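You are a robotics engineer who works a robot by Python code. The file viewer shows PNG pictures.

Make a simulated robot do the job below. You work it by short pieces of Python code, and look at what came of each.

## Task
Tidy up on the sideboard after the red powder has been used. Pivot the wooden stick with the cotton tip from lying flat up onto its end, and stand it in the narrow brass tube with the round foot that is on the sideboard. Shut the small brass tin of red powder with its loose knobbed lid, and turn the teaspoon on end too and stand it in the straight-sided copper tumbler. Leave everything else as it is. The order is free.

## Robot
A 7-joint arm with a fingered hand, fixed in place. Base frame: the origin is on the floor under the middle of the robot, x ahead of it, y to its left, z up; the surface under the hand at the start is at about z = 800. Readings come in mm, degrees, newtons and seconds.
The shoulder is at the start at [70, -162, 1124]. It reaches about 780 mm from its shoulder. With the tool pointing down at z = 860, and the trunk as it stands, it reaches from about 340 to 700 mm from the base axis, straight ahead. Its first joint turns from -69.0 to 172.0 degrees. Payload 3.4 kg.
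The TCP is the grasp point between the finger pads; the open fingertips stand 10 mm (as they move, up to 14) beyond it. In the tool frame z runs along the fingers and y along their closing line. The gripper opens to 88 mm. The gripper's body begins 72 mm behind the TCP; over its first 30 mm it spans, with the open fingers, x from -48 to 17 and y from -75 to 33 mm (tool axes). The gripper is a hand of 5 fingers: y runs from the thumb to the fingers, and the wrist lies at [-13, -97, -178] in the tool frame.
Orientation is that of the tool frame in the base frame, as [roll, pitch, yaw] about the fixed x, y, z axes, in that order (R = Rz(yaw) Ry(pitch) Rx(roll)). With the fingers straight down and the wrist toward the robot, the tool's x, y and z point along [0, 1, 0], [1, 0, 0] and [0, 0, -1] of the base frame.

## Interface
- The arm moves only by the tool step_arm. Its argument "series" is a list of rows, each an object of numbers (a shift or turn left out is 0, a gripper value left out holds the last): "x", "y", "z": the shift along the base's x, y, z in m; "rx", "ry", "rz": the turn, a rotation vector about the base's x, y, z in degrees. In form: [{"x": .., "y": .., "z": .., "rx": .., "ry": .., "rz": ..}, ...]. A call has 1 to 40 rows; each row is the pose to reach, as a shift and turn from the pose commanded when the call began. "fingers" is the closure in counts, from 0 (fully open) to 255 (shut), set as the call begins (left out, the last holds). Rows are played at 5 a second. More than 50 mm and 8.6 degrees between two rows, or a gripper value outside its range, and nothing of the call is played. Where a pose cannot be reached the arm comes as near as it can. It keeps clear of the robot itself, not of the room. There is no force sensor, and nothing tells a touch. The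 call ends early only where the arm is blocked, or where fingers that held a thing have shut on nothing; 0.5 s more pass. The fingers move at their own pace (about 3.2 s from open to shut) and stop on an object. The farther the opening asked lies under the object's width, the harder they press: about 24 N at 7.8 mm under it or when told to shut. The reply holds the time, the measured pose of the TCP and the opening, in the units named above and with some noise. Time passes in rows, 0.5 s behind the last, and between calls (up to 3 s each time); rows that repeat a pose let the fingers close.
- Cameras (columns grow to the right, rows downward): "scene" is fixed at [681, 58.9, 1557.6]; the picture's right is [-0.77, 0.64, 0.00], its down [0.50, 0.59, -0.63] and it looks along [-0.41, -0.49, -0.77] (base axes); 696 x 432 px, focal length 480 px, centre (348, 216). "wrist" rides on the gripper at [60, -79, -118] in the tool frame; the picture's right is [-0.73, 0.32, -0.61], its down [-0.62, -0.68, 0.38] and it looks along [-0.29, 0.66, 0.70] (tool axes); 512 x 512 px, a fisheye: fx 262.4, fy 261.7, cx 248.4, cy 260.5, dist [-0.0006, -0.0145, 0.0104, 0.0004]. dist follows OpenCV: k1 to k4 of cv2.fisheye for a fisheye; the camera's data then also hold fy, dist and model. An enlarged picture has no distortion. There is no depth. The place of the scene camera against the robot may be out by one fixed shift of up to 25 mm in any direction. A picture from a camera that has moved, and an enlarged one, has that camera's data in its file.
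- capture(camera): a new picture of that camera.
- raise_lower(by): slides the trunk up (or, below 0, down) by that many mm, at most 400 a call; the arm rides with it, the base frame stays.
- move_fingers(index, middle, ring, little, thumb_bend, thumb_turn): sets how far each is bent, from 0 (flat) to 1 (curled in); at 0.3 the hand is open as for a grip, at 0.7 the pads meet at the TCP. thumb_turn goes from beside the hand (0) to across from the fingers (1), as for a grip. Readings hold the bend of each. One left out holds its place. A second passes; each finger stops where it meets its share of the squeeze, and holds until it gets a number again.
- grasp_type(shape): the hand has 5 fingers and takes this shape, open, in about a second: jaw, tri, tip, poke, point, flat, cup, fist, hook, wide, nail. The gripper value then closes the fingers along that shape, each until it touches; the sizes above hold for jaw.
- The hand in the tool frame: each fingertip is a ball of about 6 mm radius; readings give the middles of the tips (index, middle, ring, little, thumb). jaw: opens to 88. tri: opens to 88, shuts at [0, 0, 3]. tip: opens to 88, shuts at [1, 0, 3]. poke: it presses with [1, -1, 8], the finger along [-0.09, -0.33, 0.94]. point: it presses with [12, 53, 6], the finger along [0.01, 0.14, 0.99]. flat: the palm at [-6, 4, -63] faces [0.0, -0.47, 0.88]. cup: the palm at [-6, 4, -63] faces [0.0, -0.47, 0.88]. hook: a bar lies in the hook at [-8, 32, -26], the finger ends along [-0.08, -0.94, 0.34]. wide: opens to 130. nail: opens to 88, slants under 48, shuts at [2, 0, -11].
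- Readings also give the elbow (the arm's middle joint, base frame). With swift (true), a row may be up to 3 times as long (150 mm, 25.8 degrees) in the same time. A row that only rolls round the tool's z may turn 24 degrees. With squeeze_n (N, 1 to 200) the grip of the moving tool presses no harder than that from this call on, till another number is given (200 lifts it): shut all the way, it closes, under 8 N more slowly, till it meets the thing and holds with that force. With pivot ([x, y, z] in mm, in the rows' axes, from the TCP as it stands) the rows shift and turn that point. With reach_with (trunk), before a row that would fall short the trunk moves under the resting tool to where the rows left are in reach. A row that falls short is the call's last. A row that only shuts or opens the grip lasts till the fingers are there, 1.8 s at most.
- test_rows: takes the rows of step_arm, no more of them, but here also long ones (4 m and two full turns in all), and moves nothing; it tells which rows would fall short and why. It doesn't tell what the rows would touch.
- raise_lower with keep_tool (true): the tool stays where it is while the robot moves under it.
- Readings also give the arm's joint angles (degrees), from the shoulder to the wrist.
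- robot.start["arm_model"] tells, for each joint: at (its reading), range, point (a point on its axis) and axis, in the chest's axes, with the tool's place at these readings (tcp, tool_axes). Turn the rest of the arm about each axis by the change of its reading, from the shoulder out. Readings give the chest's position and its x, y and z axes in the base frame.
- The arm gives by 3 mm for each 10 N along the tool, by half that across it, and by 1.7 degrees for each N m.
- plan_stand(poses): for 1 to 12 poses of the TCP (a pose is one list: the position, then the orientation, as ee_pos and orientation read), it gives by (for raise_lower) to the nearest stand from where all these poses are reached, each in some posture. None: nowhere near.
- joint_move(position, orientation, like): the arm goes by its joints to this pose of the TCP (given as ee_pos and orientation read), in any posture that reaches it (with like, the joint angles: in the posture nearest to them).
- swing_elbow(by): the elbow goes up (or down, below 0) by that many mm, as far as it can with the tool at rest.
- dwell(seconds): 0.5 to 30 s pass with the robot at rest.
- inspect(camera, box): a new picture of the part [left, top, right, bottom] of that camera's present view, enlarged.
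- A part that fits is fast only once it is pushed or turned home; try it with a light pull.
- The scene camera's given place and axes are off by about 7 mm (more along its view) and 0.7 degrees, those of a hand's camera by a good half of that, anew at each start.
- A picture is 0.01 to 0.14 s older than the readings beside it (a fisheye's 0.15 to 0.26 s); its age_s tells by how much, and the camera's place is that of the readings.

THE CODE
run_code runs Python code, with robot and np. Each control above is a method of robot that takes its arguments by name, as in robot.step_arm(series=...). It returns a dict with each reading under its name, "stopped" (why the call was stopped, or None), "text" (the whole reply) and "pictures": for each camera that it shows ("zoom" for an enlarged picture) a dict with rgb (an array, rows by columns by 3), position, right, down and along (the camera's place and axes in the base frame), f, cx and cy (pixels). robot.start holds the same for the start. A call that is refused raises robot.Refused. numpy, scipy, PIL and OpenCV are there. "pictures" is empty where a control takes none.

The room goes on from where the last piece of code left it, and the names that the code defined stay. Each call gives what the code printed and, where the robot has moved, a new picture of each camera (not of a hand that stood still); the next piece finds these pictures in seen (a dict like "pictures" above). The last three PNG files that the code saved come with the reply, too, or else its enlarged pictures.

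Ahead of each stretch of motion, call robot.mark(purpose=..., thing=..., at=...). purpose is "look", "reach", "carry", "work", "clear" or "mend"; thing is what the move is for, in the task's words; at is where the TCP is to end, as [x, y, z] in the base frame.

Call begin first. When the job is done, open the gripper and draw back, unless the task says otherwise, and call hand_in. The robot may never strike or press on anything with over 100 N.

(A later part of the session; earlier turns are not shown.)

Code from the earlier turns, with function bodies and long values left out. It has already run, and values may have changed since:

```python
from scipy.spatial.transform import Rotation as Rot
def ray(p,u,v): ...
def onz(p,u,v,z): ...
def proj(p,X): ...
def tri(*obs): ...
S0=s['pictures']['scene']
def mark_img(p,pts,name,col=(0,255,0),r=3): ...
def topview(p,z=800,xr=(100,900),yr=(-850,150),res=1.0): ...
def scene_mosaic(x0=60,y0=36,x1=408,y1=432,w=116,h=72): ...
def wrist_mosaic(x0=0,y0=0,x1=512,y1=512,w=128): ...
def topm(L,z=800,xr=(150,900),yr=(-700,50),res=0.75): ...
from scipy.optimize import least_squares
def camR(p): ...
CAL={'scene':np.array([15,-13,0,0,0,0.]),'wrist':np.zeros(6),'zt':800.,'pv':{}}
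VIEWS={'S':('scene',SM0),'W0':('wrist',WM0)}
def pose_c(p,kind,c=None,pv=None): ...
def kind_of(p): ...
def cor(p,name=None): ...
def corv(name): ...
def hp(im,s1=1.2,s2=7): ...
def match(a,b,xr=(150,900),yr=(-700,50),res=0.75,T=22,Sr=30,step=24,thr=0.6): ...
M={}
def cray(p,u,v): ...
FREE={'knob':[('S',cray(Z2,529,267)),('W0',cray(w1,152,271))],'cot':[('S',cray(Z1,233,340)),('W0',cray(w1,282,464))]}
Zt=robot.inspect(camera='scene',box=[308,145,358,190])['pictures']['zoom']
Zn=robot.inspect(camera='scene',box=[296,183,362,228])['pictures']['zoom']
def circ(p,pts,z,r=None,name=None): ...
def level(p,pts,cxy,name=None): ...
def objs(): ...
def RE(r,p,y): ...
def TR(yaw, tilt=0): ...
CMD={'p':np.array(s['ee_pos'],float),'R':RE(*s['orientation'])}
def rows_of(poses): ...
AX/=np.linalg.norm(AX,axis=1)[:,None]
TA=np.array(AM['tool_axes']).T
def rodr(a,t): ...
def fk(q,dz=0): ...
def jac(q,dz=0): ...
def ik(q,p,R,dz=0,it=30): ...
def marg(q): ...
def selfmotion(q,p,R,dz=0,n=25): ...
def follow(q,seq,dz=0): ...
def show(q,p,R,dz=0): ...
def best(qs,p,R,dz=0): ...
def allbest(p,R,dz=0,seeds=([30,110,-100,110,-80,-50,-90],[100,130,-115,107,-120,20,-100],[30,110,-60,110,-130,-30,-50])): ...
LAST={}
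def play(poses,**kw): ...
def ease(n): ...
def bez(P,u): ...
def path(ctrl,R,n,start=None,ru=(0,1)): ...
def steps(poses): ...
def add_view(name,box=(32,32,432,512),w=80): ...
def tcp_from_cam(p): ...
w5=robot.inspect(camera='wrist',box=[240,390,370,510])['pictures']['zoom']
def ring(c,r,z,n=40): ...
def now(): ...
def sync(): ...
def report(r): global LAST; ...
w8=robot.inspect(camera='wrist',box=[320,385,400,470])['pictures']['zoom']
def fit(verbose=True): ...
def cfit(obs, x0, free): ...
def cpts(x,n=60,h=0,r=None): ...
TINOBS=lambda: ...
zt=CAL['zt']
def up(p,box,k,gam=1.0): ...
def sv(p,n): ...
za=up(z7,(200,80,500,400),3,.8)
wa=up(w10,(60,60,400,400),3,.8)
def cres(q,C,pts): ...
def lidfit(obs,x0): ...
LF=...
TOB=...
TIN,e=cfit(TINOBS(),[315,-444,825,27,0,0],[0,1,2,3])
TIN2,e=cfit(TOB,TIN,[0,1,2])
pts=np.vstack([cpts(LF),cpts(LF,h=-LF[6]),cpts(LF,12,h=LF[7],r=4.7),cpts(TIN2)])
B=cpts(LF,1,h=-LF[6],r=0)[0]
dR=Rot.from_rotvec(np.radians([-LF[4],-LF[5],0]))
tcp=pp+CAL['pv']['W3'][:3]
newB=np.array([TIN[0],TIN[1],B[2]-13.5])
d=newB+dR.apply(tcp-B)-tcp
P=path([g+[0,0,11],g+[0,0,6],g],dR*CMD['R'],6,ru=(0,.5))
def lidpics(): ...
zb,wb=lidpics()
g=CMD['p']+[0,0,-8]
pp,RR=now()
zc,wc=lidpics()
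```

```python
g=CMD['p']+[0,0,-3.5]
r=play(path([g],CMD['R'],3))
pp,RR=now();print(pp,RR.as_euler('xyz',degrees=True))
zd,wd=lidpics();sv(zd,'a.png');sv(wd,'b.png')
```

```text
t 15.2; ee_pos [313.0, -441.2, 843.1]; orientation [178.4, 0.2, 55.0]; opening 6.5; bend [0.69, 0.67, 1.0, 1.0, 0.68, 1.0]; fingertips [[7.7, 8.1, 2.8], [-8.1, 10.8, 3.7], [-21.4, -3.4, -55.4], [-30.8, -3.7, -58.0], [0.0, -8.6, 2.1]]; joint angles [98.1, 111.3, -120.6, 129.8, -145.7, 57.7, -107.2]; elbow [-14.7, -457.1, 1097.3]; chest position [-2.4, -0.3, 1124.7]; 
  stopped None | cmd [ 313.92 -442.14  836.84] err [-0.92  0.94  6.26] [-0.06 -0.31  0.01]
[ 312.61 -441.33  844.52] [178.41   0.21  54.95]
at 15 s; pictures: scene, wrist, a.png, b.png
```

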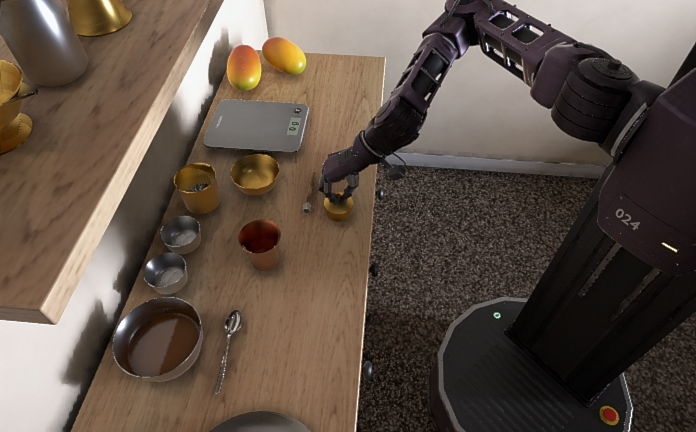

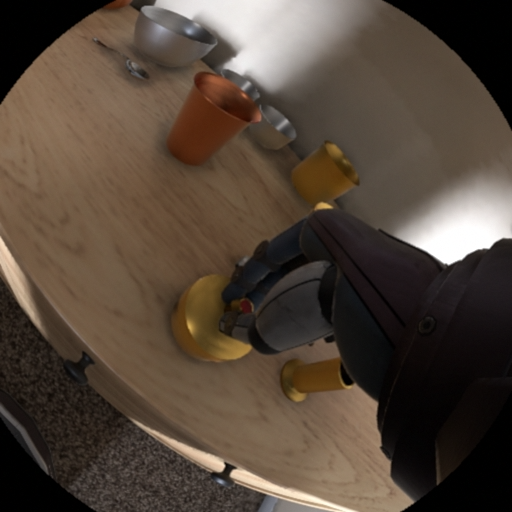

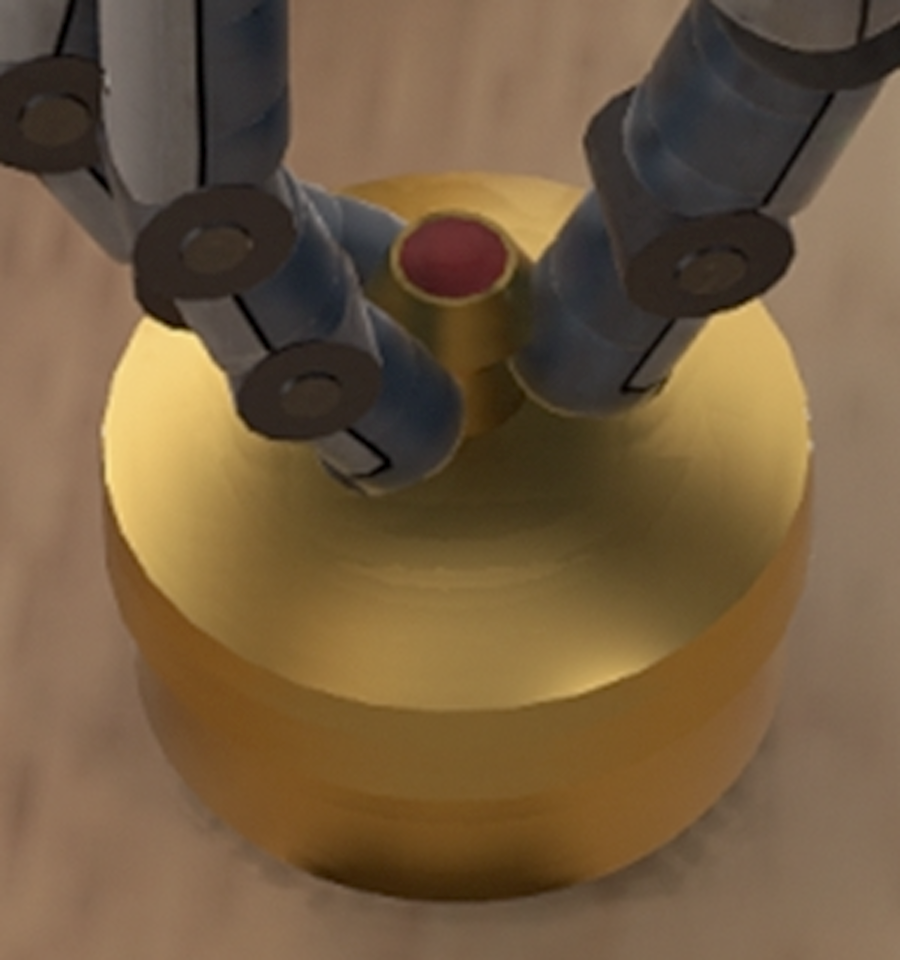

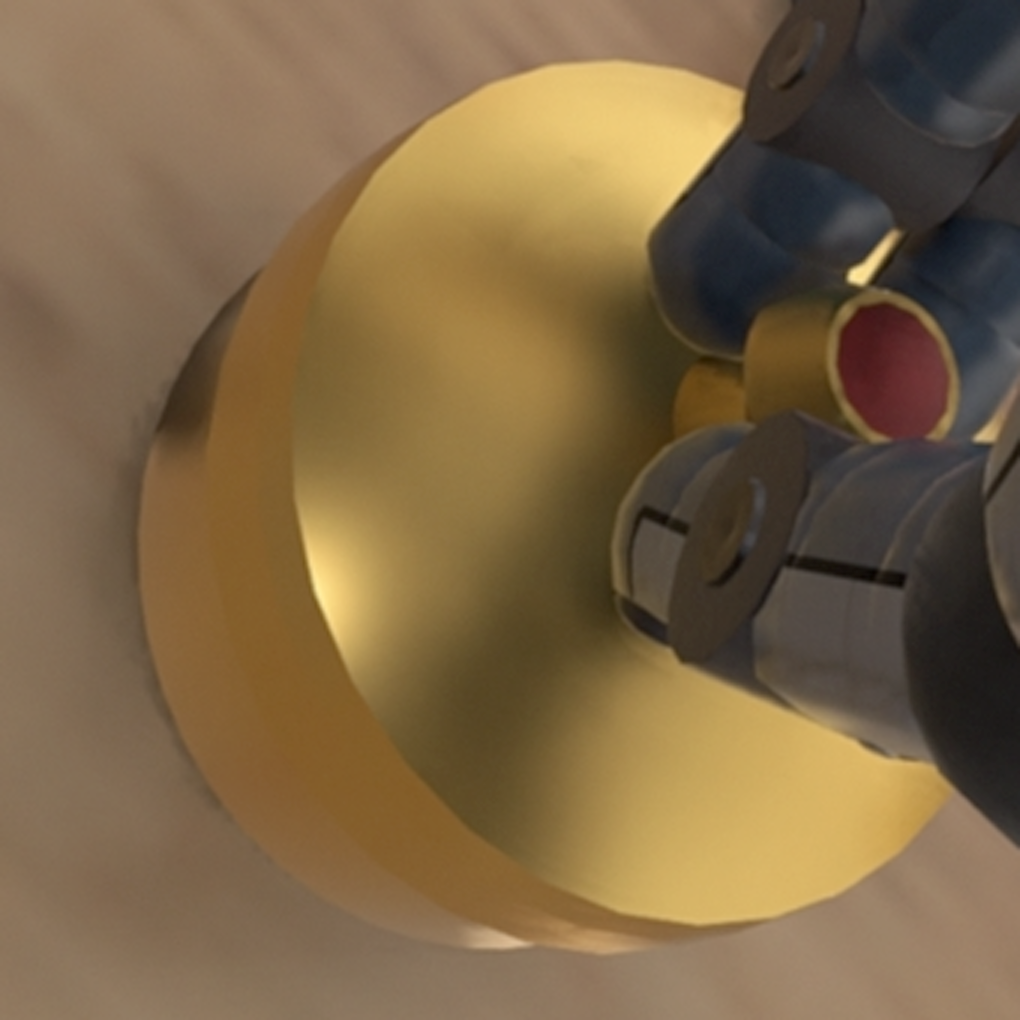

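```python
zt=CAL['zt']
ST_COT=tri((cor(Zn),129,268),(cor(w8,'W2'),120,68),(cor(w5,'W1'),185,37))[0]
ST_END=tri((cor(Zt),166,271),(cor(w8,'W2'),307,401),(cor(w5,'W1'),288,217))[0]
TUBE=tri((cor(Zt),352,116),(cor(w5,'W1'),377,378))[0]
sd_=(ST_COT-ST_END)/np.linalg.norm(ST_COT-ST_END);G=ST_END+76*sd_
print(ST_COT,ST_END,TUBE,G,np.degrees(np.arctan2(sd_[1],sd_[0])))
qn=np.array(LAST['joint angles'])
for dz in (0,60):
  for tl in (-10,-15,-20,-25):
    q=follow(qn,[([343,-506,810],TR(44.7,tl))],dz);L=selfmotion(q,[343,-506,810],TR(44.7,tl),dz,12);qb=max(L,key=marg)
    print(dz,tl,q.round(),round(marg(q)),'best',qb.round(),round(marg(qb)))
  for tl in (80,75,70):
    for yw in (45,30,20):
      for z in (950,885):
        try:
            q=allbest([258,-530,z],TR(yw,tl),dz,seeds=([54,113,-117,90,-125,-51,-77],));print('   tube',dz,tl,yw,z,q.round(),round(marg(q)))
        except Exception as e:print(e)
for tl in (-10,-15,-20,-25):
    seq=[([314,-442,880],TR(55)),([343,-506,860],TR(44.7,tl)),([343,-506,810],TR(44.7,tl))]
    print(tl,robot.test_rows(series=rows_of(seq))['text'].split('\n')[0])
```

```text
[ 366.96 -482.69  808.35] [ 289.22 -559.78  804.2 ] [ 258.42 -530.21  855.1 ] [ 343.14 -506.31  807.08] 44.75838164912471
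0 -10 [  98.   97. -126.  112. -145.   62. -100.] 19 best [  27.   96.  -62.  112. -145.   57.  -91.] 19
0 -15 [  97.   94. -126.  112. -146.   67. -100.] 14 best [  -8.   97.  -29.  112. -145.   61.  -90.] 19
0 -20 [  96.   91. -126.  112. -146.   72.  -99.] 9 best [  -7.   92.  -25.  112. -146.   70.  -97.] 11
0 -25 [  95.   88. -127.  111. -146.   76.  -99.] 5 best [ 103.   87. -135.  111. -146.   76.  -99.] 5
   tube 0 80 45 950 [  71.  119. -121.   87. -137.  -57.  -57.] 24
   tube 0 80 45 885 [  70.  106. -139.   78. -121.  -69.  -70.] 8
   tube 0 80 30 950 [  53.  120. -117.  102. -105.  -56.  -82.] 25
   tube 0 80 30 885 [  60.  109. -133.   93.  -99.  -65.  -87.] 14
   tube 0 80 20 950 [  52.  122. -117.  111.  -88.  -55.  -96.] 25
   tube 0 80 20 885 [  58.  110. -132.  102.  -85.  -65.  -99.] 15
   tube 0 75 45 950 [  61.  119. -115.   89. -134.  -56.  -62.] 25
   tube 0 75 45 885 [  59.  107. -129.   81. -120.  -66.  -73.] 15
   tube 0 75 30 950 [  43.  120. -111.  104. -101.  -56.  -85.] 25
   tube 0 75 30 885 [  58.  112. -128.   96. -101.  -58.  -89.] 19
   tube 0 75 20 950 [  42.  122. -111.  113.  -85.  -54.  -99.] 25
   tube 0 75 20 885 [  56.  113. -128.  105.  -85.  -58. -102.] 19
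   tube 0 70 45 950 [  50.  119. -110.   92. -130.  -54.  -66.] 27
   tube 0 70 45 885 [  56.  109. -124.   84. -123.  -60.  -75.] 21
   tube 0 70 30 950 [  33.  121. -105.  106.  -98.  -55.  -88.] 26
   tube 0 70 30 885 [  47.  112. -120.   99.  -98.  -56.  -93.] 25
   tube 0 70 20 950 [  34.  123. -106.  114.  -82.  -53. -101.] 24
   tube 0 70 20 885 [  47.  113. -120.  107.  -82.  -56. -106.] 25
60 -10 [  95.   88. -138.  105. -153.   53.  -84.] 9 best [  -5.   88.  -35.  105. -153.   55.  -87.] 11
60 -15 [  94.   85. -137.  105. -152.   58.  -85.] 10 best [  86.   86. -129.  105. -152.   59.  -86.] 12
60 -20 [  92.   82. -137.  105. -151.   63.  -85.] 10 best [  84.   83. -128.  105. -151.   64.  -87.] 13
60 -25 [  90.   79. -136.  104. -150.   68.  -86.] 11 best [  83.   80. -127.  104. -150.   69.  -88.] 12
   tube 60 80 45 950 [  70.  107. -137.   79. -122.  -68.  -70.] 10
   tube 60 80 45 885 [ -49.   85.  -36.   66. -106.  -82.  -75.] -1
   tube 60 80 30 950 [  59.  110. -131.   94. -100.  -64.  -87.] 16
   tube 60 80 30 885 [ 119.  134. -147.   83. -158.  -38.  -58.] 0
   tube 60 80 20 950 [  57.  111. -130.  103.  -86.  -64.  -99.] 17
   tube 60 80 20 885 [ 122.  143. -142.   92. -158.  -24.  -63.] 4
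   tube 60 75 45 950 [  67.  110. -131.   82. -126.  -62.  -70.] 16
   tube 60 75 45 885 [  54.   90. -145.   70. -100.  -82.  -80.] -1
   tube 60 75 30 950 [  57.  113. -127.   97. -101.  -57.  -89.] 20
   tube 60 75 30 885 [  47.   95. -135.   86.  -88.  -75.  -92.] 6
   tube 60 75 20 950 [  56.  114. -126.  106.  -86.  -57. -102.] 21
   tube 60 75 20 885 [  55.   98. -140.   95.  -77.  -73. -101.] 7
   tube 60 70 45 950 [  56.  110. -123.   85. -123.  -59.  -74.] 22
   tube 60 70 45 885 [  53.   95. -138.   74. -107.  -73.  -82.] 8
   tube 60 70 30 950 [  47.  113. -119.   99.  -98.  -56.  -93.] 25
   tube 60 70 30 885 [  44.   99. -129.   89.  -89.  -68.  -95.] 13
   tube 60 70 20 950 [  46.  114. -119.  108.  -82.  -55. -105.] 26
   tube 60 70 20 885 [  52.  101. -134.   98.  -78.  -66. -105.] 13
-10 every row is in reach
-15 every row is in reach
-20 every row is in reach
-25 every row is in reach
at 15 s; pictures: scene, wrist
```

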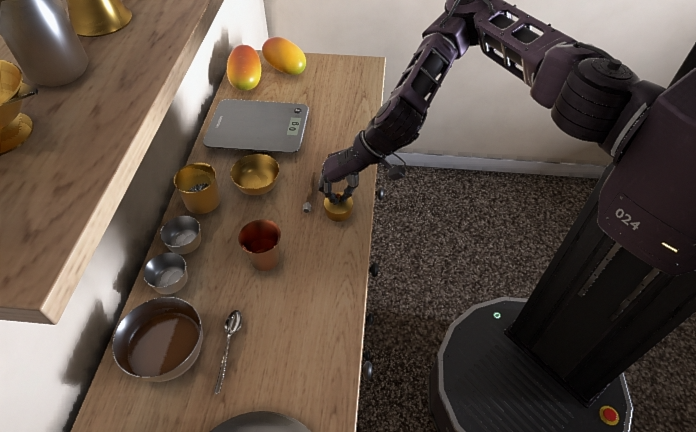

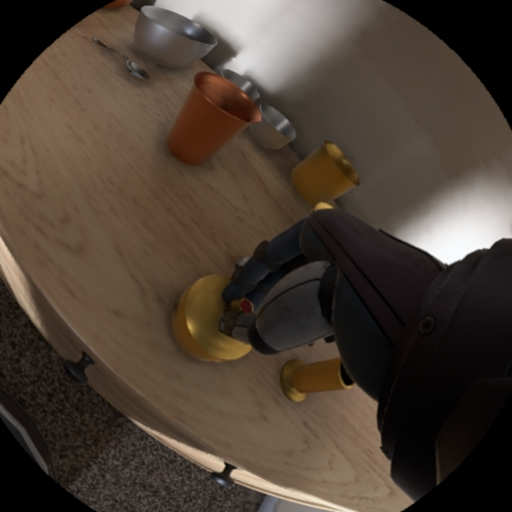

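```python
robot.mark(purpose='clear',thing='loose knobbed lid',at=[338,-500,875])
p0=CMD['p'].copy();R0=CMD['R']
P=[(p0+[0,0,5],R0),(p0+[0,0,7],R0),(p0+[0,0,8],R0)]
P+=path([p0+[0,0,40],p0+[0,0,55],[338,-500,875]],TR(46,-12),9,start=P[-1],ru=(0.25,1))
print(steps(P),robot.test_rows(series=rows_of(P))['text'])
r=play(P,fingers=130)
robot.mark(purpose='reach',thing='wooden stick with the cotton tip',at=[343,-506,810])
r=robot.grasp_type(shape='tip');report(r)
P=path([[343,-506,868],[343.3,-506.2,835]],TR(44.8,-20),11)
print(steps(P),robot.test_rows(series=rows_of(P))['text'])
r=play(P,fingers=192)
pp,RR=now();print(pp,RR.as_euler('xyz',degrees=True))
z8=robot.inspect(camera='scene',box=[270,160,370,230])['pictures']['zoom']
w11=robot.inspect(camera='wrist',box=[150,240,320,410])['pictures']['zoom']
```

```text
(np.float64(16.46753104598383), np.float64(3.2913208268225076)) every row is in reach
fingertips at the last pose, as now bent (base frame): [[348.0, -500.0, 870.0], [339.0, -512.0, 874.0], [329.0, -503.0, 933.0], [323.0, -509.0, 939.0], [332.0, -494.0, 873.0]]
t 17.9; ee_pos [338.6, -498.5, 875.1]; orientation [-179.8, 12.0, 46.2]; opening 44.1; bend [0.5, 0.5, 0.95, 0.96, 0.5, 1.0]; fingertips [[7.1, 28.3, 2.3], [-8.6, 27.9, 3.0], [-21.5, -5.5, -46.7], [-31.3, -7.4, -53.0], [-0.2, -27.9, 1.6]]; joint angles [93.6, 101.3, -108.3, 119.8, -137.8, 73.5, -110.4]; elbow [36.8, -468.6, 1108.9]; chest position [1.0, -3.1, 1123.6]; 
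  stopped None | cmd [ 338. -500.  875.] err [0.6 1.5 0.1] [0.14 0.14 0.16]
t 18.8; ee_pos [338.4, -498.5, 875.2]; orientation [-179.9, 12.0, 46.0]; opening 87.8; bend [0.3, 0.9, 0.95, 0.96, 0.33, 0.98]; fingertips [[-0.1, 49.1, 1.6], [-8.8, -3.7, -35.6], [-21.5, -5.5, -46.7], [-31.3, -7.4, -53.0], [0.0, -49.7, 0.6]]; joint angles [93.6, 101.4, -108.3, 119.9, -137.9, 73.5, -110.3]; elbow [35.0, -472.2, 1114.4]; chest position [1.0, -3.1, 1123.6]; 
  stopped None | cmd [ 338. -500.  875.] err [0.4 1.5 0.2] [ 0.07  0.07 -0.02]
(np.float64(6.323910832047353), np.float64(1.1000549992759365)) every row is in reach
fingertips at the last pose, as now bent (base frame): [[377.0, -541.0, 833.0], [345.0, -500.0, 871.0], [336.0, -504.0, 886.0], [330.0, -508.0, 894.0], [308.0, -470.0, 834.0]]
t 21.4; ee_pos [342.1, -505.7, 835.7]; orientation [180.0, 20.1, 44.5]; opening 20.9; bend [0.59, 0.93, 0.95, 0.96, 0.6, 1.0]; fingertips [[0.0, 17.0, 3.6], [-7.1, -2.5, -38.9], [-21.3, -6.1, -46.2], [-31.3, -7.4, -53.0], [0.3, -18.4, 3.7]]; joint angles [88.1, 92.8, -112.9, 115.0, -143.9, 76.3, -103.0]; elbow [82.0, -472.6, 1110.1]; chest position [1.3, -3.0, 1123.6]; 
  stopped None | cmd [ 343.3 -506.2  835. ] err [-1.2  0.5  0.7] [-0.07  0.07 -0.3 ]
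[ 343.3  -505.77  834.58] [179.87  20.1   44.39]
at 21 s; pictures: scene, wrist, 202_zoom.png, 203_zoom.png
```

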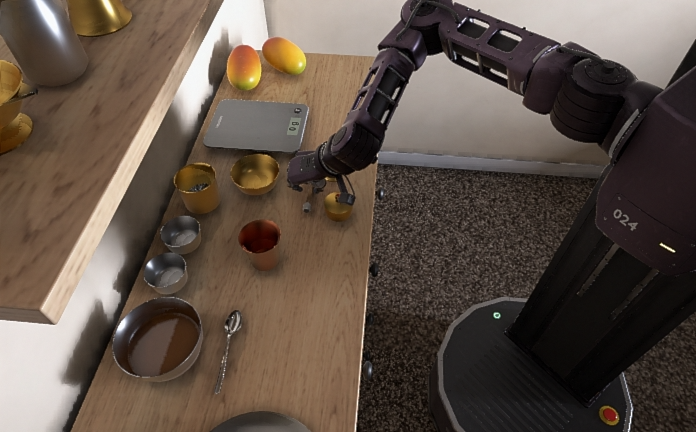

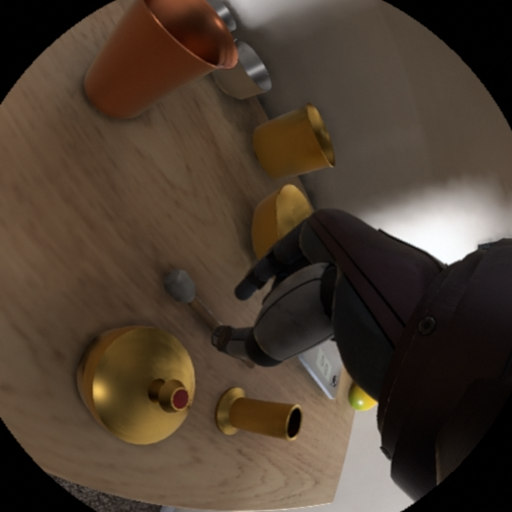

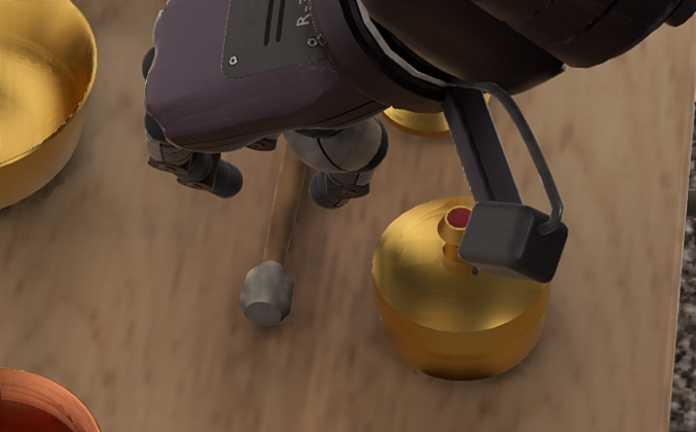

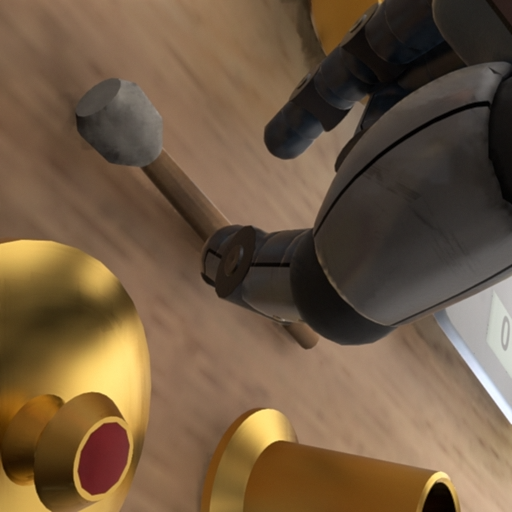

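```python
L=add_view('W4',box=(32,32,352,512))
for a in ('S','W3','W2'):M[(a,'W4')]=match(a,'W4',Sr=8,step=16 if a=='S' else 24)
FREE['cot'].append(('W4',cray(w11,98,98)))
fit();zt=CAL['zt']
ST_COT,e1=tri((cor(Zn),129,268),(cor(w8,'W2'),120,68),(cor(w5,'W1'),185,37),(cor(w11,'W4'),98,98))
ST_END,e2=tri((cor(Zt),166,271),(cor(w8,'W2'),307,401),(cor(w5,'W1'),288,217),(cor(w11,'W4'),310,341))
sd_=(ST_COT-ST_END)/np.linalg.norm(ST_COT-ST_END);G=ST_END+76*sd_
print(ST_COT,e1,ST_END,e2,G,np.degrees(np.arctan2(sd_[1],sd_[0])))
tcp=pp+CAL['pv']['W4'][:3];print('tcp',tcp)
for n,a,b in (('index',(228,183),(285,139)),('thumb IP axle',(347,187),(235,260))):
    X,e=tri((cor(z8),*a),(cor(w11,'W4'),*b));print(n,X,RR.inv().apply(X-tcp),e)
yh=np.array([sd_[1],-sd_[0],0])
for n,uv,z in (('thumb outer IP',(371,183),845),('thumb MCP',(389,145),865),('tin edge',(373,260),828),('thumb tip inner',(309,188),831),('index inner',(243,183),831),('stick L',(272,200),807),('stick R',(297,200),807)):
    print(n,(onz(cor(z8),*uv,z)-G)@yh)
```

```text
W4 [ 357.1 -381.9  923.8] [ 357.1 -381.9  923.8] [ 357.1 -381.9  923.8]
S W0 95 med 0.12
S W1 101 med 0.18
W0 W1 88 med 0.22
S W2 80 med 0.23
W1 W2 156 med 0.29
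S W3 123 med 0.19
W1 W3 157 med 0.3
W2 W3 149 med 0.24
S W4 109 med 0.36
W3 W4 76 med 0.38
W2 W4 5 med 0.24
knob [ 417.13 -348.4   831.97] 0.25
cot [ 367.24 -483.01  807.64] 0.64
tube [ 258.64 -530.51  854.29] 0.09
{'scene': array([ 11.58, -18.96,  -6.22,  -0.6 ,  -0.21,  -0.44]), 'wrist': array([ 5.34, -0.85, -1.45,  0.14, -0.21, -0.03]), 'zt': np.float64(799.5667131811745), 'pv': {'W0': array([-0.36, -0.02, -0.12, -0.02,  0.1 , -0.07]), 'W1': array([-0.26, -0.75, -1.12, -0.02,  0.03, -0.09]), 'W2': array([ 0.16,  0.68, -0.12, -0.01, -0.04, -0.01]), 'W3': array([ 0.62,  0.76,  0.25, -0.03,  0.03,  0.04]), 'W4': array([-0.61, -0.32,  1.05,  0.05, -0.08,  0.15])}}
[ 367.21 -482.98  807.6 ] [0.1366762250800705, 0.3257131033968258, 0.47486175303695977, 0.0427318930374217] [ 289.39 -559.96  803.47] [0.47159620382059814, 0.3281273460909817, 0.16632811015048288, 0.3374518089325813] [ 343.38 -506.55  806.34] 44.68768364935629
tcp [ 342.68 -506.09  835.63]
index [ 353.46 -517.93  832.34] [ 0.58 15.99  3.32] [0.4649454375396508, 0.4649454375395566]
thumb IP axle [ 332.29 -481.3   845.46] [  5.93 -24.96 -12.7 ] [0.561876876082781, 0.5618768760826846]
thumb outer IP -33.11139719203096
thumb MCP -39.73290222692145
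tin edge -35.46999114825506
thumb tip inner -11.140843075390892
index inner 10.582372653890413
stick L 4.808019743987116
stick R -3.5307410083353905
at 21 s; pictures: 226_zoom.png, 227_zoom.png, 228_zoom.png
```

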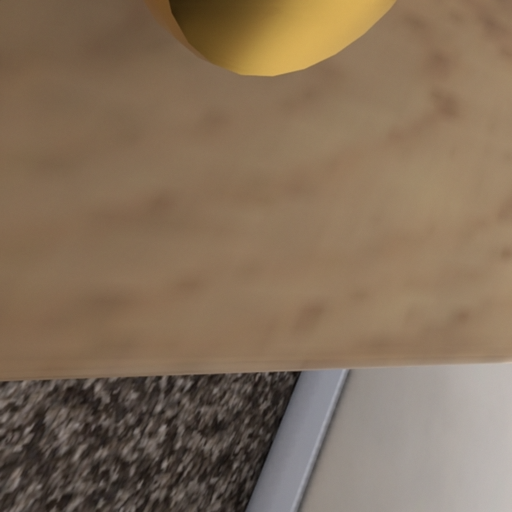

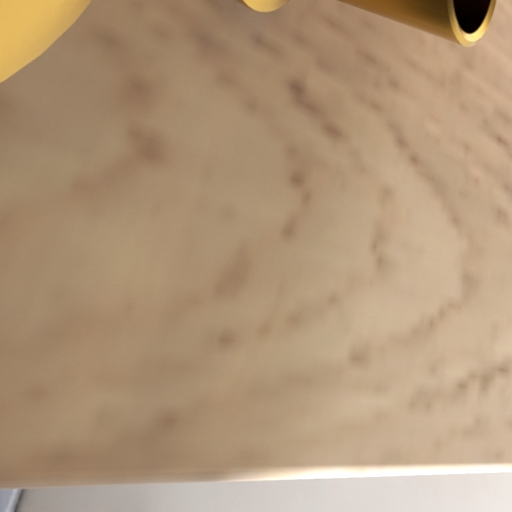

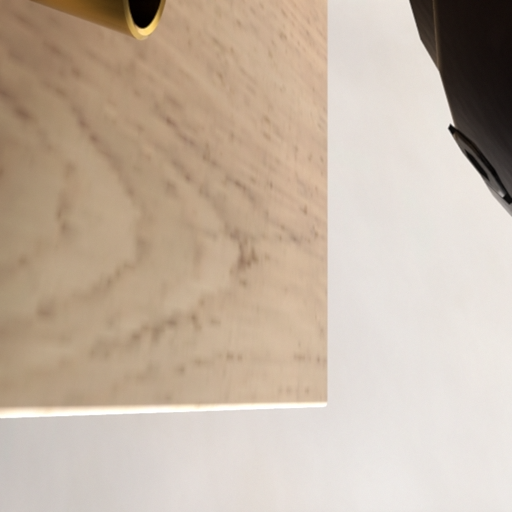

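```python
g=CMD['p']+[0,0,-25.6]+0.8*yh+1.0*np.array([sd_[0],sd_[1],0])
r=play(path([g],CMD['R'],6),fingers=204)
pp,RR=now();print(pp,RR.as_euler('xyz',degrees=True))
z9=robot.inspect(camera='scene',box=[280,170,350,220])['pictures']['zoom']
w12=robot.inspect(camera='wrist',box=[170,240,320,390])['pictures']['zoom']
sv(up(z9,(0,0,696,432),1,.7),'a.png');sv(up(w12,(0,0,512,512),1,.7),'b.png')
```

```text
t 22.9; ee_pos [344.8, -506.3, 810.9]; orientation [179.7, 20.1, 44.2]; opening 15.6; bend [0.61, 0.93, 0.95, 0.96, 0.63, 1.0]; fingertips [[0.5, 15.8, 3.7], [-6.7, -3.6, -39.9], [-21.5, -6.0, -47.1], [-31.3, -7.4, -53.0], [0.1, -15.1, 3.0]]; joint angles [84.9, 90.4, -115.0, 112.3, -146.3, 72.8, -98.7]; elbow [93.2, -472.7, 1109.9]; chest position [-0.7, -2.0, 1123.4]; 
  stopped None | cmd [ 344.57 -506.07  809.4 ] err [ 0.23 -0.23  1.5 ] [-0.27 -0.13 -0.5 ]
[ 344.56 -507.17  809.78] [179.67  20.    44.29]
at 23 s; pictures: scene, wrist, a.png, b.png
```

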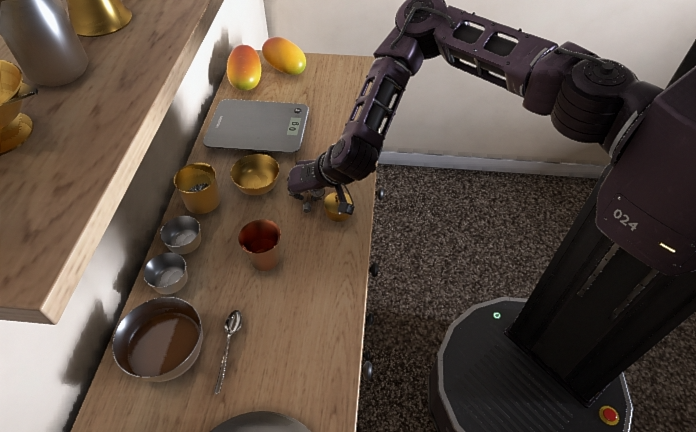

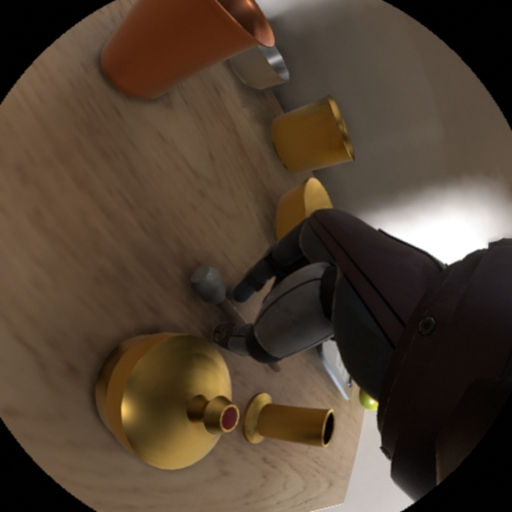

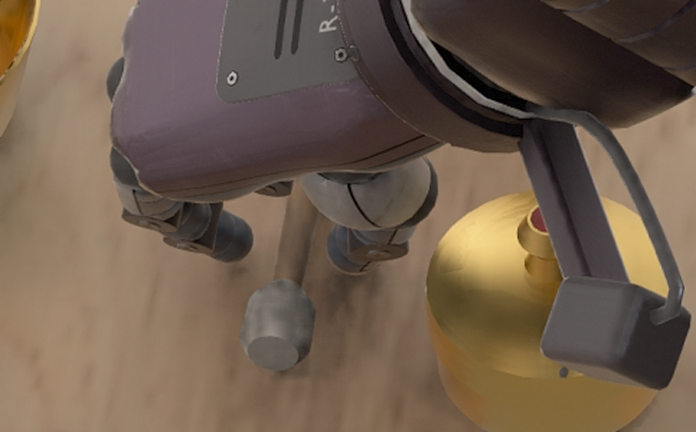

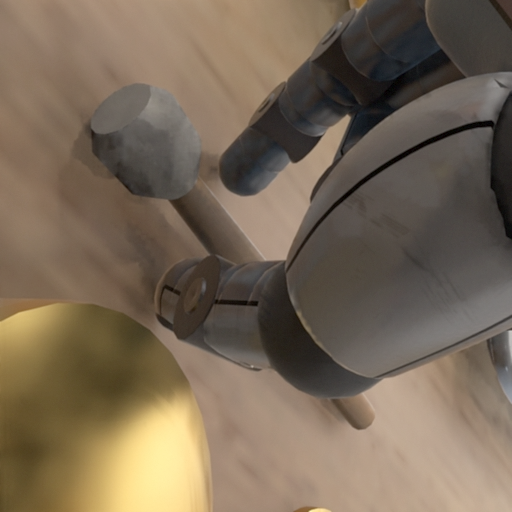

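```python
g=CMD['p']+[0,0,0.3]
r=play([(g,CMD['R'])]*3,fingers=255,squeeze_n=6)
pp,RR=now();print(pp,RR.as_euler('xyz',degrees=True))
z9=robot.inspect(camera='scene',box=[280,170,350,220])['pictures']['zoom']
w12=robot.inspect(camera='wrist',box=[170,240,320,390])['pictures']['zoom']
sv(up(z9,(0,0,696,432),1,.7),'a.png');sv(up(w12,(0,0,512,512),1,.7),'b.png')
```

```text
t 24.5; ee_pos [345.1, -506.3, 811.3]; orientation [179.7, 20.1, 44.2]; opening 0.1; bend [0.65, 0.97, 0.98, 0.99, 0.69, 1.0]; fingertips [[0.8, 8.1, 3.8], [-5.8, -3.2, -45.1], [-20.9, -6.2, -51.0], [-29.4, -6.4, -55.6], [-0.7, -7.9, 3.4]]; joint angles [84.9, 90.4, -114.9, 112.4, -146.3, 72.9, -98.7]; elbow [91.3, -473.1, 1112.6]; chest position [-0.6, -2.1, 1123.3]; 
  stopped None | cmd [ 344.57 -506.07  809.7 ] err [ 0.53 -0.23  1.6 ] [-0.27 -0.13 -0.5 ]
[ 344.84 -507.11  810.22] [179.62  19.99  44.28]
at 24 s; pictures: scene, wrist, a.png, b.png
```

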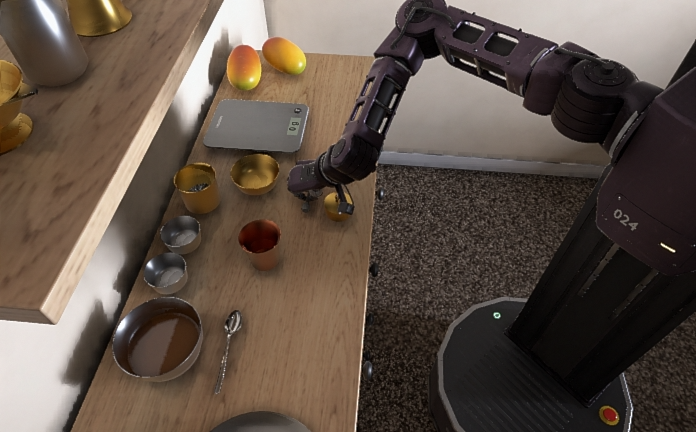

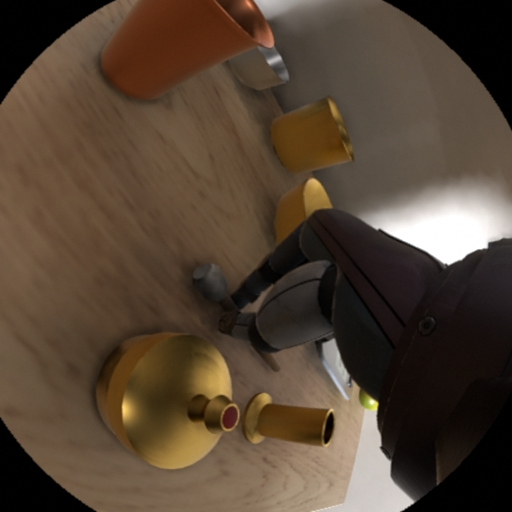

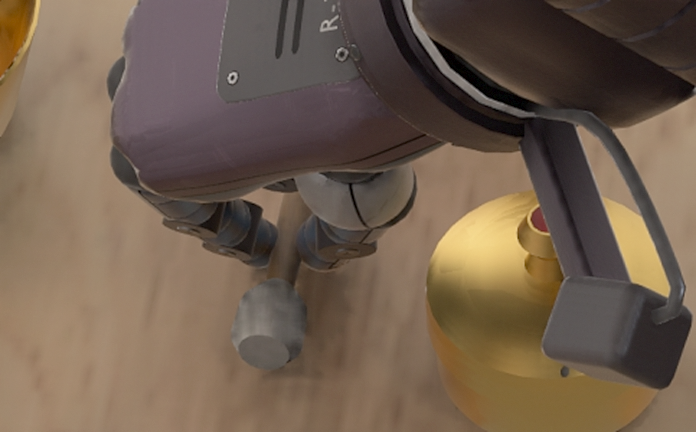

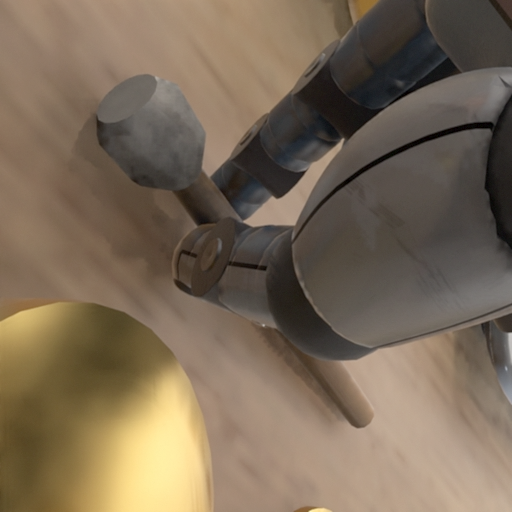

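```python
L=add_view('W5',box=(32,32,352,512))
for a in ('S','W3','W4'):M[(a,'W5')]=match(a,'W5',Sr=8,step=24)
fit(False);zt=CAL['zt']
def tcpv(name):
    p,R=tcp_from_cam(VIEWS[name][1][0]);pv=CAL['pv'][name];dR=Rot.from_rotvec(np.radians(pv[3:]));o=VIEWS[name][1][0]['position']
    return o+pv[:3]+dR.apply(p-o),dR*R
tcp,RR=tcpv('W5')
C,e=tri((cor(z9),263,351),(cor(w12,'W5'),127,99));print(C,e)
def on_sphere(q,u,v,C,Ld,near):
    o,d=ray(q,u,v);b=d@(o-C);disc=b*b-((o-C)@(o-C)-Ld*Ld);c=[o+d*(-b+sg*np.sqrt(max(disc,0))) for sg in (1,-1)]
    return min(c,key=lambda X:np.linalg.norm(X-near))
E=on_sphere(cor(w12,'W5'),361,416,C,109.5,ST_END);print(E,ST_END,tcp,CMD['p'])
Ct=RR.inv().apply(C-tcp);Et=RR.inv().apply(E-tcp);print('in tool',Ct,Et)
u=(C-E)/np.linalg.norm(C-E);print(u)
def pivot_path(E0,u,dyaw,n,lift=lambda t:np.zeros(3),yawfn=lambda t:t):
    ax=np.cross(u,[0,0,1]);ang=np.arccos(u[2]);ax/=np.linalg.norm(ax);out=[]
    for t in n:
        dR=Rot.from_euler('z',dyaw*yawfn(t),degrees=True)*Rot.from_rotvec(ax*ang*t)
        out.append((CMD['p']+(E0+lift(t)+dR.apply(tcp-E0)-tcp),dR*CMD['R']))
    return out
TUBE=tri((cor(Zt),352,116),(cor(w5,'W1'),377,378))[0];print(TUBE)
for dyaw in (0,-8,-15,-22):
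  for nm,yf in (('lin',lambda t:t),('late',lambda t:t**3)):
    P=pivot_path(E,u,dyaw,ease(18),yawfn=yf)
    pe,Re=P[-1];d=TUBE+[0,0,10]-E
    P+=[(pe+[0,0,d[2]],Re),(pe+d,Re),(pe+d-[0,0,60],Re)]
    print(dyaw,nm,Re.as_euler('xyz',degrees=True),robot.test_rows(series=rows_of(P))['text'].split('\n')[0])
sv(w12,'a.png')
```

```text
W5 [ 358.3 -383.1  899.3] [ 358.3 -383.1  899.3] [ 358.3 -383.1  899.3]
{'scene': array([ 11.52, -18.68,  -6.19,  -0.59,  -0.23,  -0.48]), 'wrist': array([ 5.4 , -0.8 , -1.47,  0.15, -0.22, -0.06]), 'zt': np.float64(799.408838023651), 'pv': {'W0': array([-0.43,  0.08, -0.17, -0.02,  0.1 , -0.07]), 'W1': array([-0.26, -0.81, -1.21, -0.02,  0.02, -0.09]), 'W2': array([ 0.16,  0.62, -0.23, -0.  , -0.05, -0.01]), 'W3': array([ 0.66,  0.6 ,  0.16, -0.03,  0.02,  0.04]), 'W4': array([-0.63, -0.55,  0.94,  0.06, -0.11,  0.18]), 'W5': array([-0.01,  0.41,  0.47, -0.02,  0.07, -0.06])}}
[ 368.88 -484.58  808.24] [0.12492967737163956, 0.12492967737156065]
[ 289.89 -560.22  802.89] [ 289.39 -559.96  803.47] [ 344.58 -506.7   810.74] [ 344.57 -506.07  809.7 ]
in tool [31.71  1.15 -8.91] [-69.19  -0.01  33.61]
[0.72 0.69 0.05]
[ 258.72 -530.85  854.16]
0 lin [177.31 -67.18  46.28] every row is in reach
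0 late [177.31 -67.18  46.28] every row is in reach
-8 lin [177.31 -67.18  38.28] every row is in reach
-8 late [177.31 -67.18  38.28] every row is in reach
-15 lin [177.31 -67.18  31.28] every row is in reach
-15 late [177.31 -67.18  31.28] every row is in reach
-22 lin [177.31 -67.18  24.28] every row is in reach
-22 late [177.31 -67.18  24.28] every row is in reach
at 24 s; pictures: scene, wrist, a.png
```

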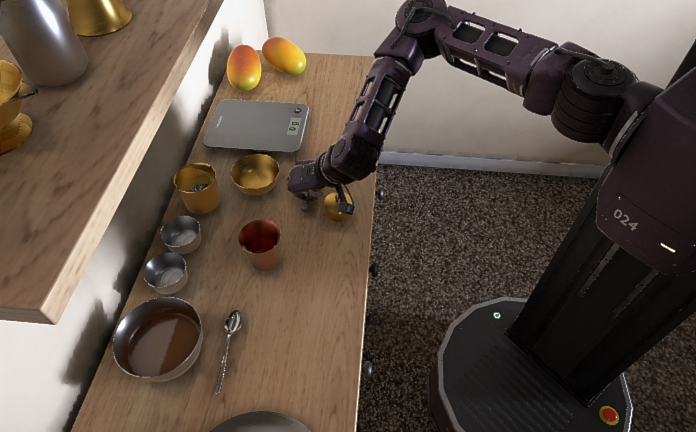

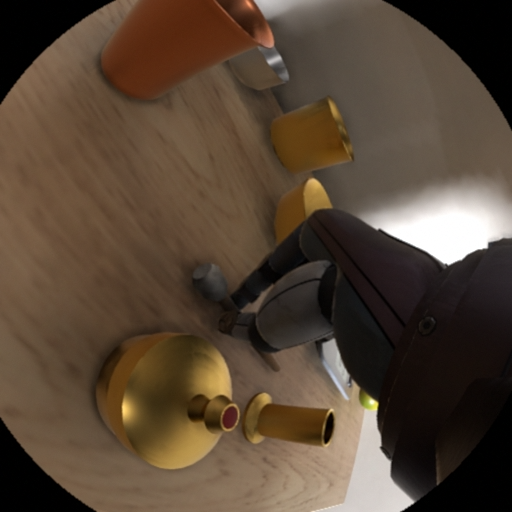

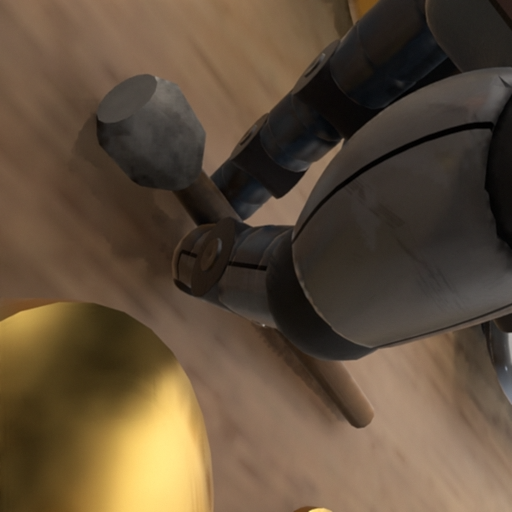

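```python
qn=np.array(LAST['joint angles'])
def sim(q,P,pr=3):
    Q=[q]
    for p,R in P:
        q=follow(q,[(p,R)]);Q.append(q)
    Q=np.array(Q);print('  max step',np.abs(np.diff(Q,axis=0)).max(0).round(),'min marg',round(min(map(marg,Q))))
    if pr:
        for a in Q[::pr]:print('    ',a.round(),fk(a)[2][3].round())
    return Q
for dyaw,yf in ((0,lambda t:t),(-10,lambda t:t**3),(-10,lambda t:t),(6,lambda t:np.sin(np.pi*t))):
    print(dyaw);Q=sim(qn,pivot_path(E,u,dyaw,ease(18),yawfn=yf))
print('wall foot',onz(cor(S0),390,168,0),onz(cor(S0),590,178,0))
```

```text
0
  max step [13.  4.  6.  5. 22.  9. 21.] min marg -18
     [  85.   90. -115.  112. -146.   73.  -99.] [  93. -470. 1109.]
     [  86.   95. -114.  113. -145.   66. -100.] [  68. -471. 1112.]
     [  88.  106. -112.  113. -137.   49. -105.] [  12. -466. 1115.]
     [  86.  115. -110.  107. -112.   25. -121.] [ -37. -453. 1121.]
     [ 110.  125. -121.   95.  -62.   29. -172.] [ -72. -429. 1057.]
     [ 128.  132. -124.   82.  -48.   45. -187.] [ -69. -408.  996.]
     [ 133.  133. -125.   76.  -44.   51. -190.] [ -61. -403.  979.]
-10
  max step [12.  5.  5.  3. 22.  9. 21.] min marg -9
     [  85.   90. -115.  112. -146.   73.  -99.] [  93. -470. 1109.]
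     [  86.   95. -114.  113. -145.   66. -100.] [  68. -471. 1112.]
     [  88.  106. -112.  113. -137.   50. -104.] [  12. -466. 1115.]
     [  87.  115. -110.  107. -115.   26. -118.] [ -37. -452. 1119.]
     [ 106.  125. -121.   97.  -66.   23. -164.] [ -75. -429. 1067.]
     [ 125.  135. -124.   90.  -54.   34. -178.] [ -86. -397.  996.]
     [ 130.  139. -123.   87.  -50.   37. -181.] [ -85. -383.  973.]
-10
  max step [17.  6.  7.  3. 24.  9. 20.] min marg -8
     [  85.   90. -115.  112. -146.   73.  -99.] [  93. -470. 1109.]
     [  86.   95. -114.  113. -144.   66. -100.] [  69. -471. 1112.]
     [  89.  105. -112.  113. -138.   51. -102.] [  16. -467. 1114.]
     [  89.  115. -112.  108. -122.   29. -110.] [ -37. -452. 1114.]
     [ 101.  124. -120.  100.  -71.   17. -156.] [ -76. -432. 1080.]
     [ 125.  136. -123.   91.  -56.   33. -175.] [ -89. -394.  994.]
     [ 131.  139. -123.   87.  -52.   38. -180.] [ -84. -382.  969.]
6
  max step [11.  4.  5.  5. 22.  8. 21.] min marg -20
     [  85.   90. -115.  112. -146.   73.  -99.] [  93. -470. 1109.]
     [  86.   96. -114.  113. -145.   65. -101.] [  64. -471. 1112.]
     [  88.  107. -111.  113. -136.   46. -110.] [   4. -464. 1116.]
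     [  84.  115. -109.  105.  -97.   22. -140.] [ -36. -453. 1126.]
     [ 112.  124. -121.   91.  -56.   34. -180.] [ -67. -431. 1053.]
     [ 126.  130. -125.   80.  -44.   46. -189.] [ -66. -412. 1002.]
     [ 131.  132. -126.   76.  -41.   50. -192.] [ -62. -405.  985.]
wall foot [ -426.52 -1013.54     0.  ] [-1070.21  -404.71     0.  ]
at 24 s; pictures: none, as the robot has not moved
```

```python
def tr_(P):return robot.test_rows(series=rows_of(P))['text'].split('\n')[0]
for dyaw in (0,-15):
    P=pivot_path(E,u,dyaw,ease(18));pe,Re=P[-1]
    j7ax=Re.apply(TA.T@AX[6]);wr=pe+Re.apply([-13,-97,-178])
    for a in (-30,-60,30,60):
        dR=Rot.from_rotvec(j7ax*np.radians(a));print(dyaw,'j7',a,tr_(P+[(wr+dR.apply(pe-wr),dR*Re)]))
    for a in (20,40):
        dR=Rot.from_rotvec(Re.apply([0,1,0])*np.radians(a));print(dyaw,'tilt',a,tr_(P+[(pe,dR*Re)]))
print(TA.T@AX[6])
# joint-space straight line to the good posture
P=pivot_path(E,u,-8,[1.0]);pe,Re=P[-1]
for zl in (0,62):
  qe,ok=ik([54,113,-117,90,-125,-51,-77],pe+[0,0,zl],Re,0,100)
  for qq in selfmotion(qe,pe+[0,0,zl],Re,0,12)[::2]:print(zl,qq.round(),round(marg(qq)),fk(qq)[2][3].round())
```

```text
0 j7 -30 every row is in reach
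0 j7 -60 every row is in reach
0 j7 30 every row is in reach
0 j7 60 every row is in reach
0 tilt 20 would fall short: row 19 (row 19: joint 3, 6 at its end (1 is at the shoulder); short by 1.0 mm and 3.0 degrees; another posture of the arm reaches the last pose; with reach_with the robot looks for a place from which the rows are in reach)
0 tilt 40 would fall short: row 19 (row 19: joint 3, 6 at its end (1 is at the shoulder); short by 1.0 mm and 23.0 degrees; another posture of the arm reaches the last pose; with reach_with the robot looks for a place from which the rows are in reach)
-15 j7 -30 every row is in reach
-15 j7 -60 every row is in reach
-15 j7 30 every row is in reach
-15 j7 60 every row is in reach
-15 tilt 20 every row is in reach
-15 tilt 40 every row is in reach
[0.  0.6 0.8]
0 [ 123.  134. -127.   85. -213.  -34.  -13.] -49 [ -86. -401. 1003.]
0 [ 115.  130. -129.   85. -195.  -31.  -26.] -31 [ -86. -413. 1031.]
0 [ 107.  126. -131.   85. -177.  -31.  -39.] -13 [ -80. -424. 1057.]
0 [  99.  122. -132.   85. -159.  -32.  -52.] 5 [ -70. -435. 1081.]
0 [  89.  118. -131.   85. -142.  -36.  -64.] 16 [ -54. -445. 1106.]
0 [  76.  113. -129.   85. -127.  -42.  -73.] 18 [ -30. -455. 1130.]
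0 [  60.  109. -122.   85. -114.  -49.  -79.] 25 [  -3. -462. 1148.]
0 [  42.  106. -112.   85. -106.  -56.  -82.] 25 [  23. -466. 1160.]
0 [  23.  104. -101.   85.  -99.  -62.  -84.] 19 [  47. -468. 1167.]
0 [  4. 104. -88.  85. -94. -67. -85.] 14 [  68. -468. 1170.]
0 [-15. 105. -76.  85. -89. -73. -85.] 8 [  91. -467. 1171.]
0 [-34. 107. -64.  85. -83. -79. -84.] 2 [ 116. -465. 1169.]
0 [-53. 110. -55.  85. -75. -87. -83.] -6 [ 147. -460. 1161.]
62 [ 116.  134. -115.   92. -221.  -35.    2.] -57 [ -99. -403. 1027.]
62 [ 107.  131. -116.   92. -204.  -30.  -11.] -40 [-100. -413. 1059.]
62 [  98.  128. -116.   92. -187.  -29.  -24.] -23 [ -96. -421. 1086.]
62 [  90.  125. -116.   92. -169.  -29.  -38.] -5 [ -88. -428. 1112.]
62 [  80.  123. -115.   92. -152.  -31.  -51.] 12 [ -75. -435. 1137.]
62 [  68.  120. -112.   92. -136.  -36.  -63.] 27 [ -57. -442. 1162.]
62 [  53.  118. -108.   92. -122.  -43.  -71.] 29 [ -30. -448. 1187.]
62 [  36.  115. -102.   92. -110.  -51.  -77.] 30 [   2. -452. 1207.]
62 [  18.  114.  -94.   92. -101.  -60.  -80.] 21 [  37. -454. 1220.]
62 [ -1. 115. -85.  92. -93. -69. -81.] 12 [  75. -454. 1226.]
62 [-20. 116. -77.  92. -85. -78. -81.] 3 [ 114. -452. 1224.]
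62 [-39. 118. -71.  92. -77. -88. -79.] -7 [ 154. -446. 1213.]
62 [-57. 122. -66.  92. -67. -99. -76.] -18 [ 194. -438. 1191.]
at 24 s; pictures: scene, wrist
```

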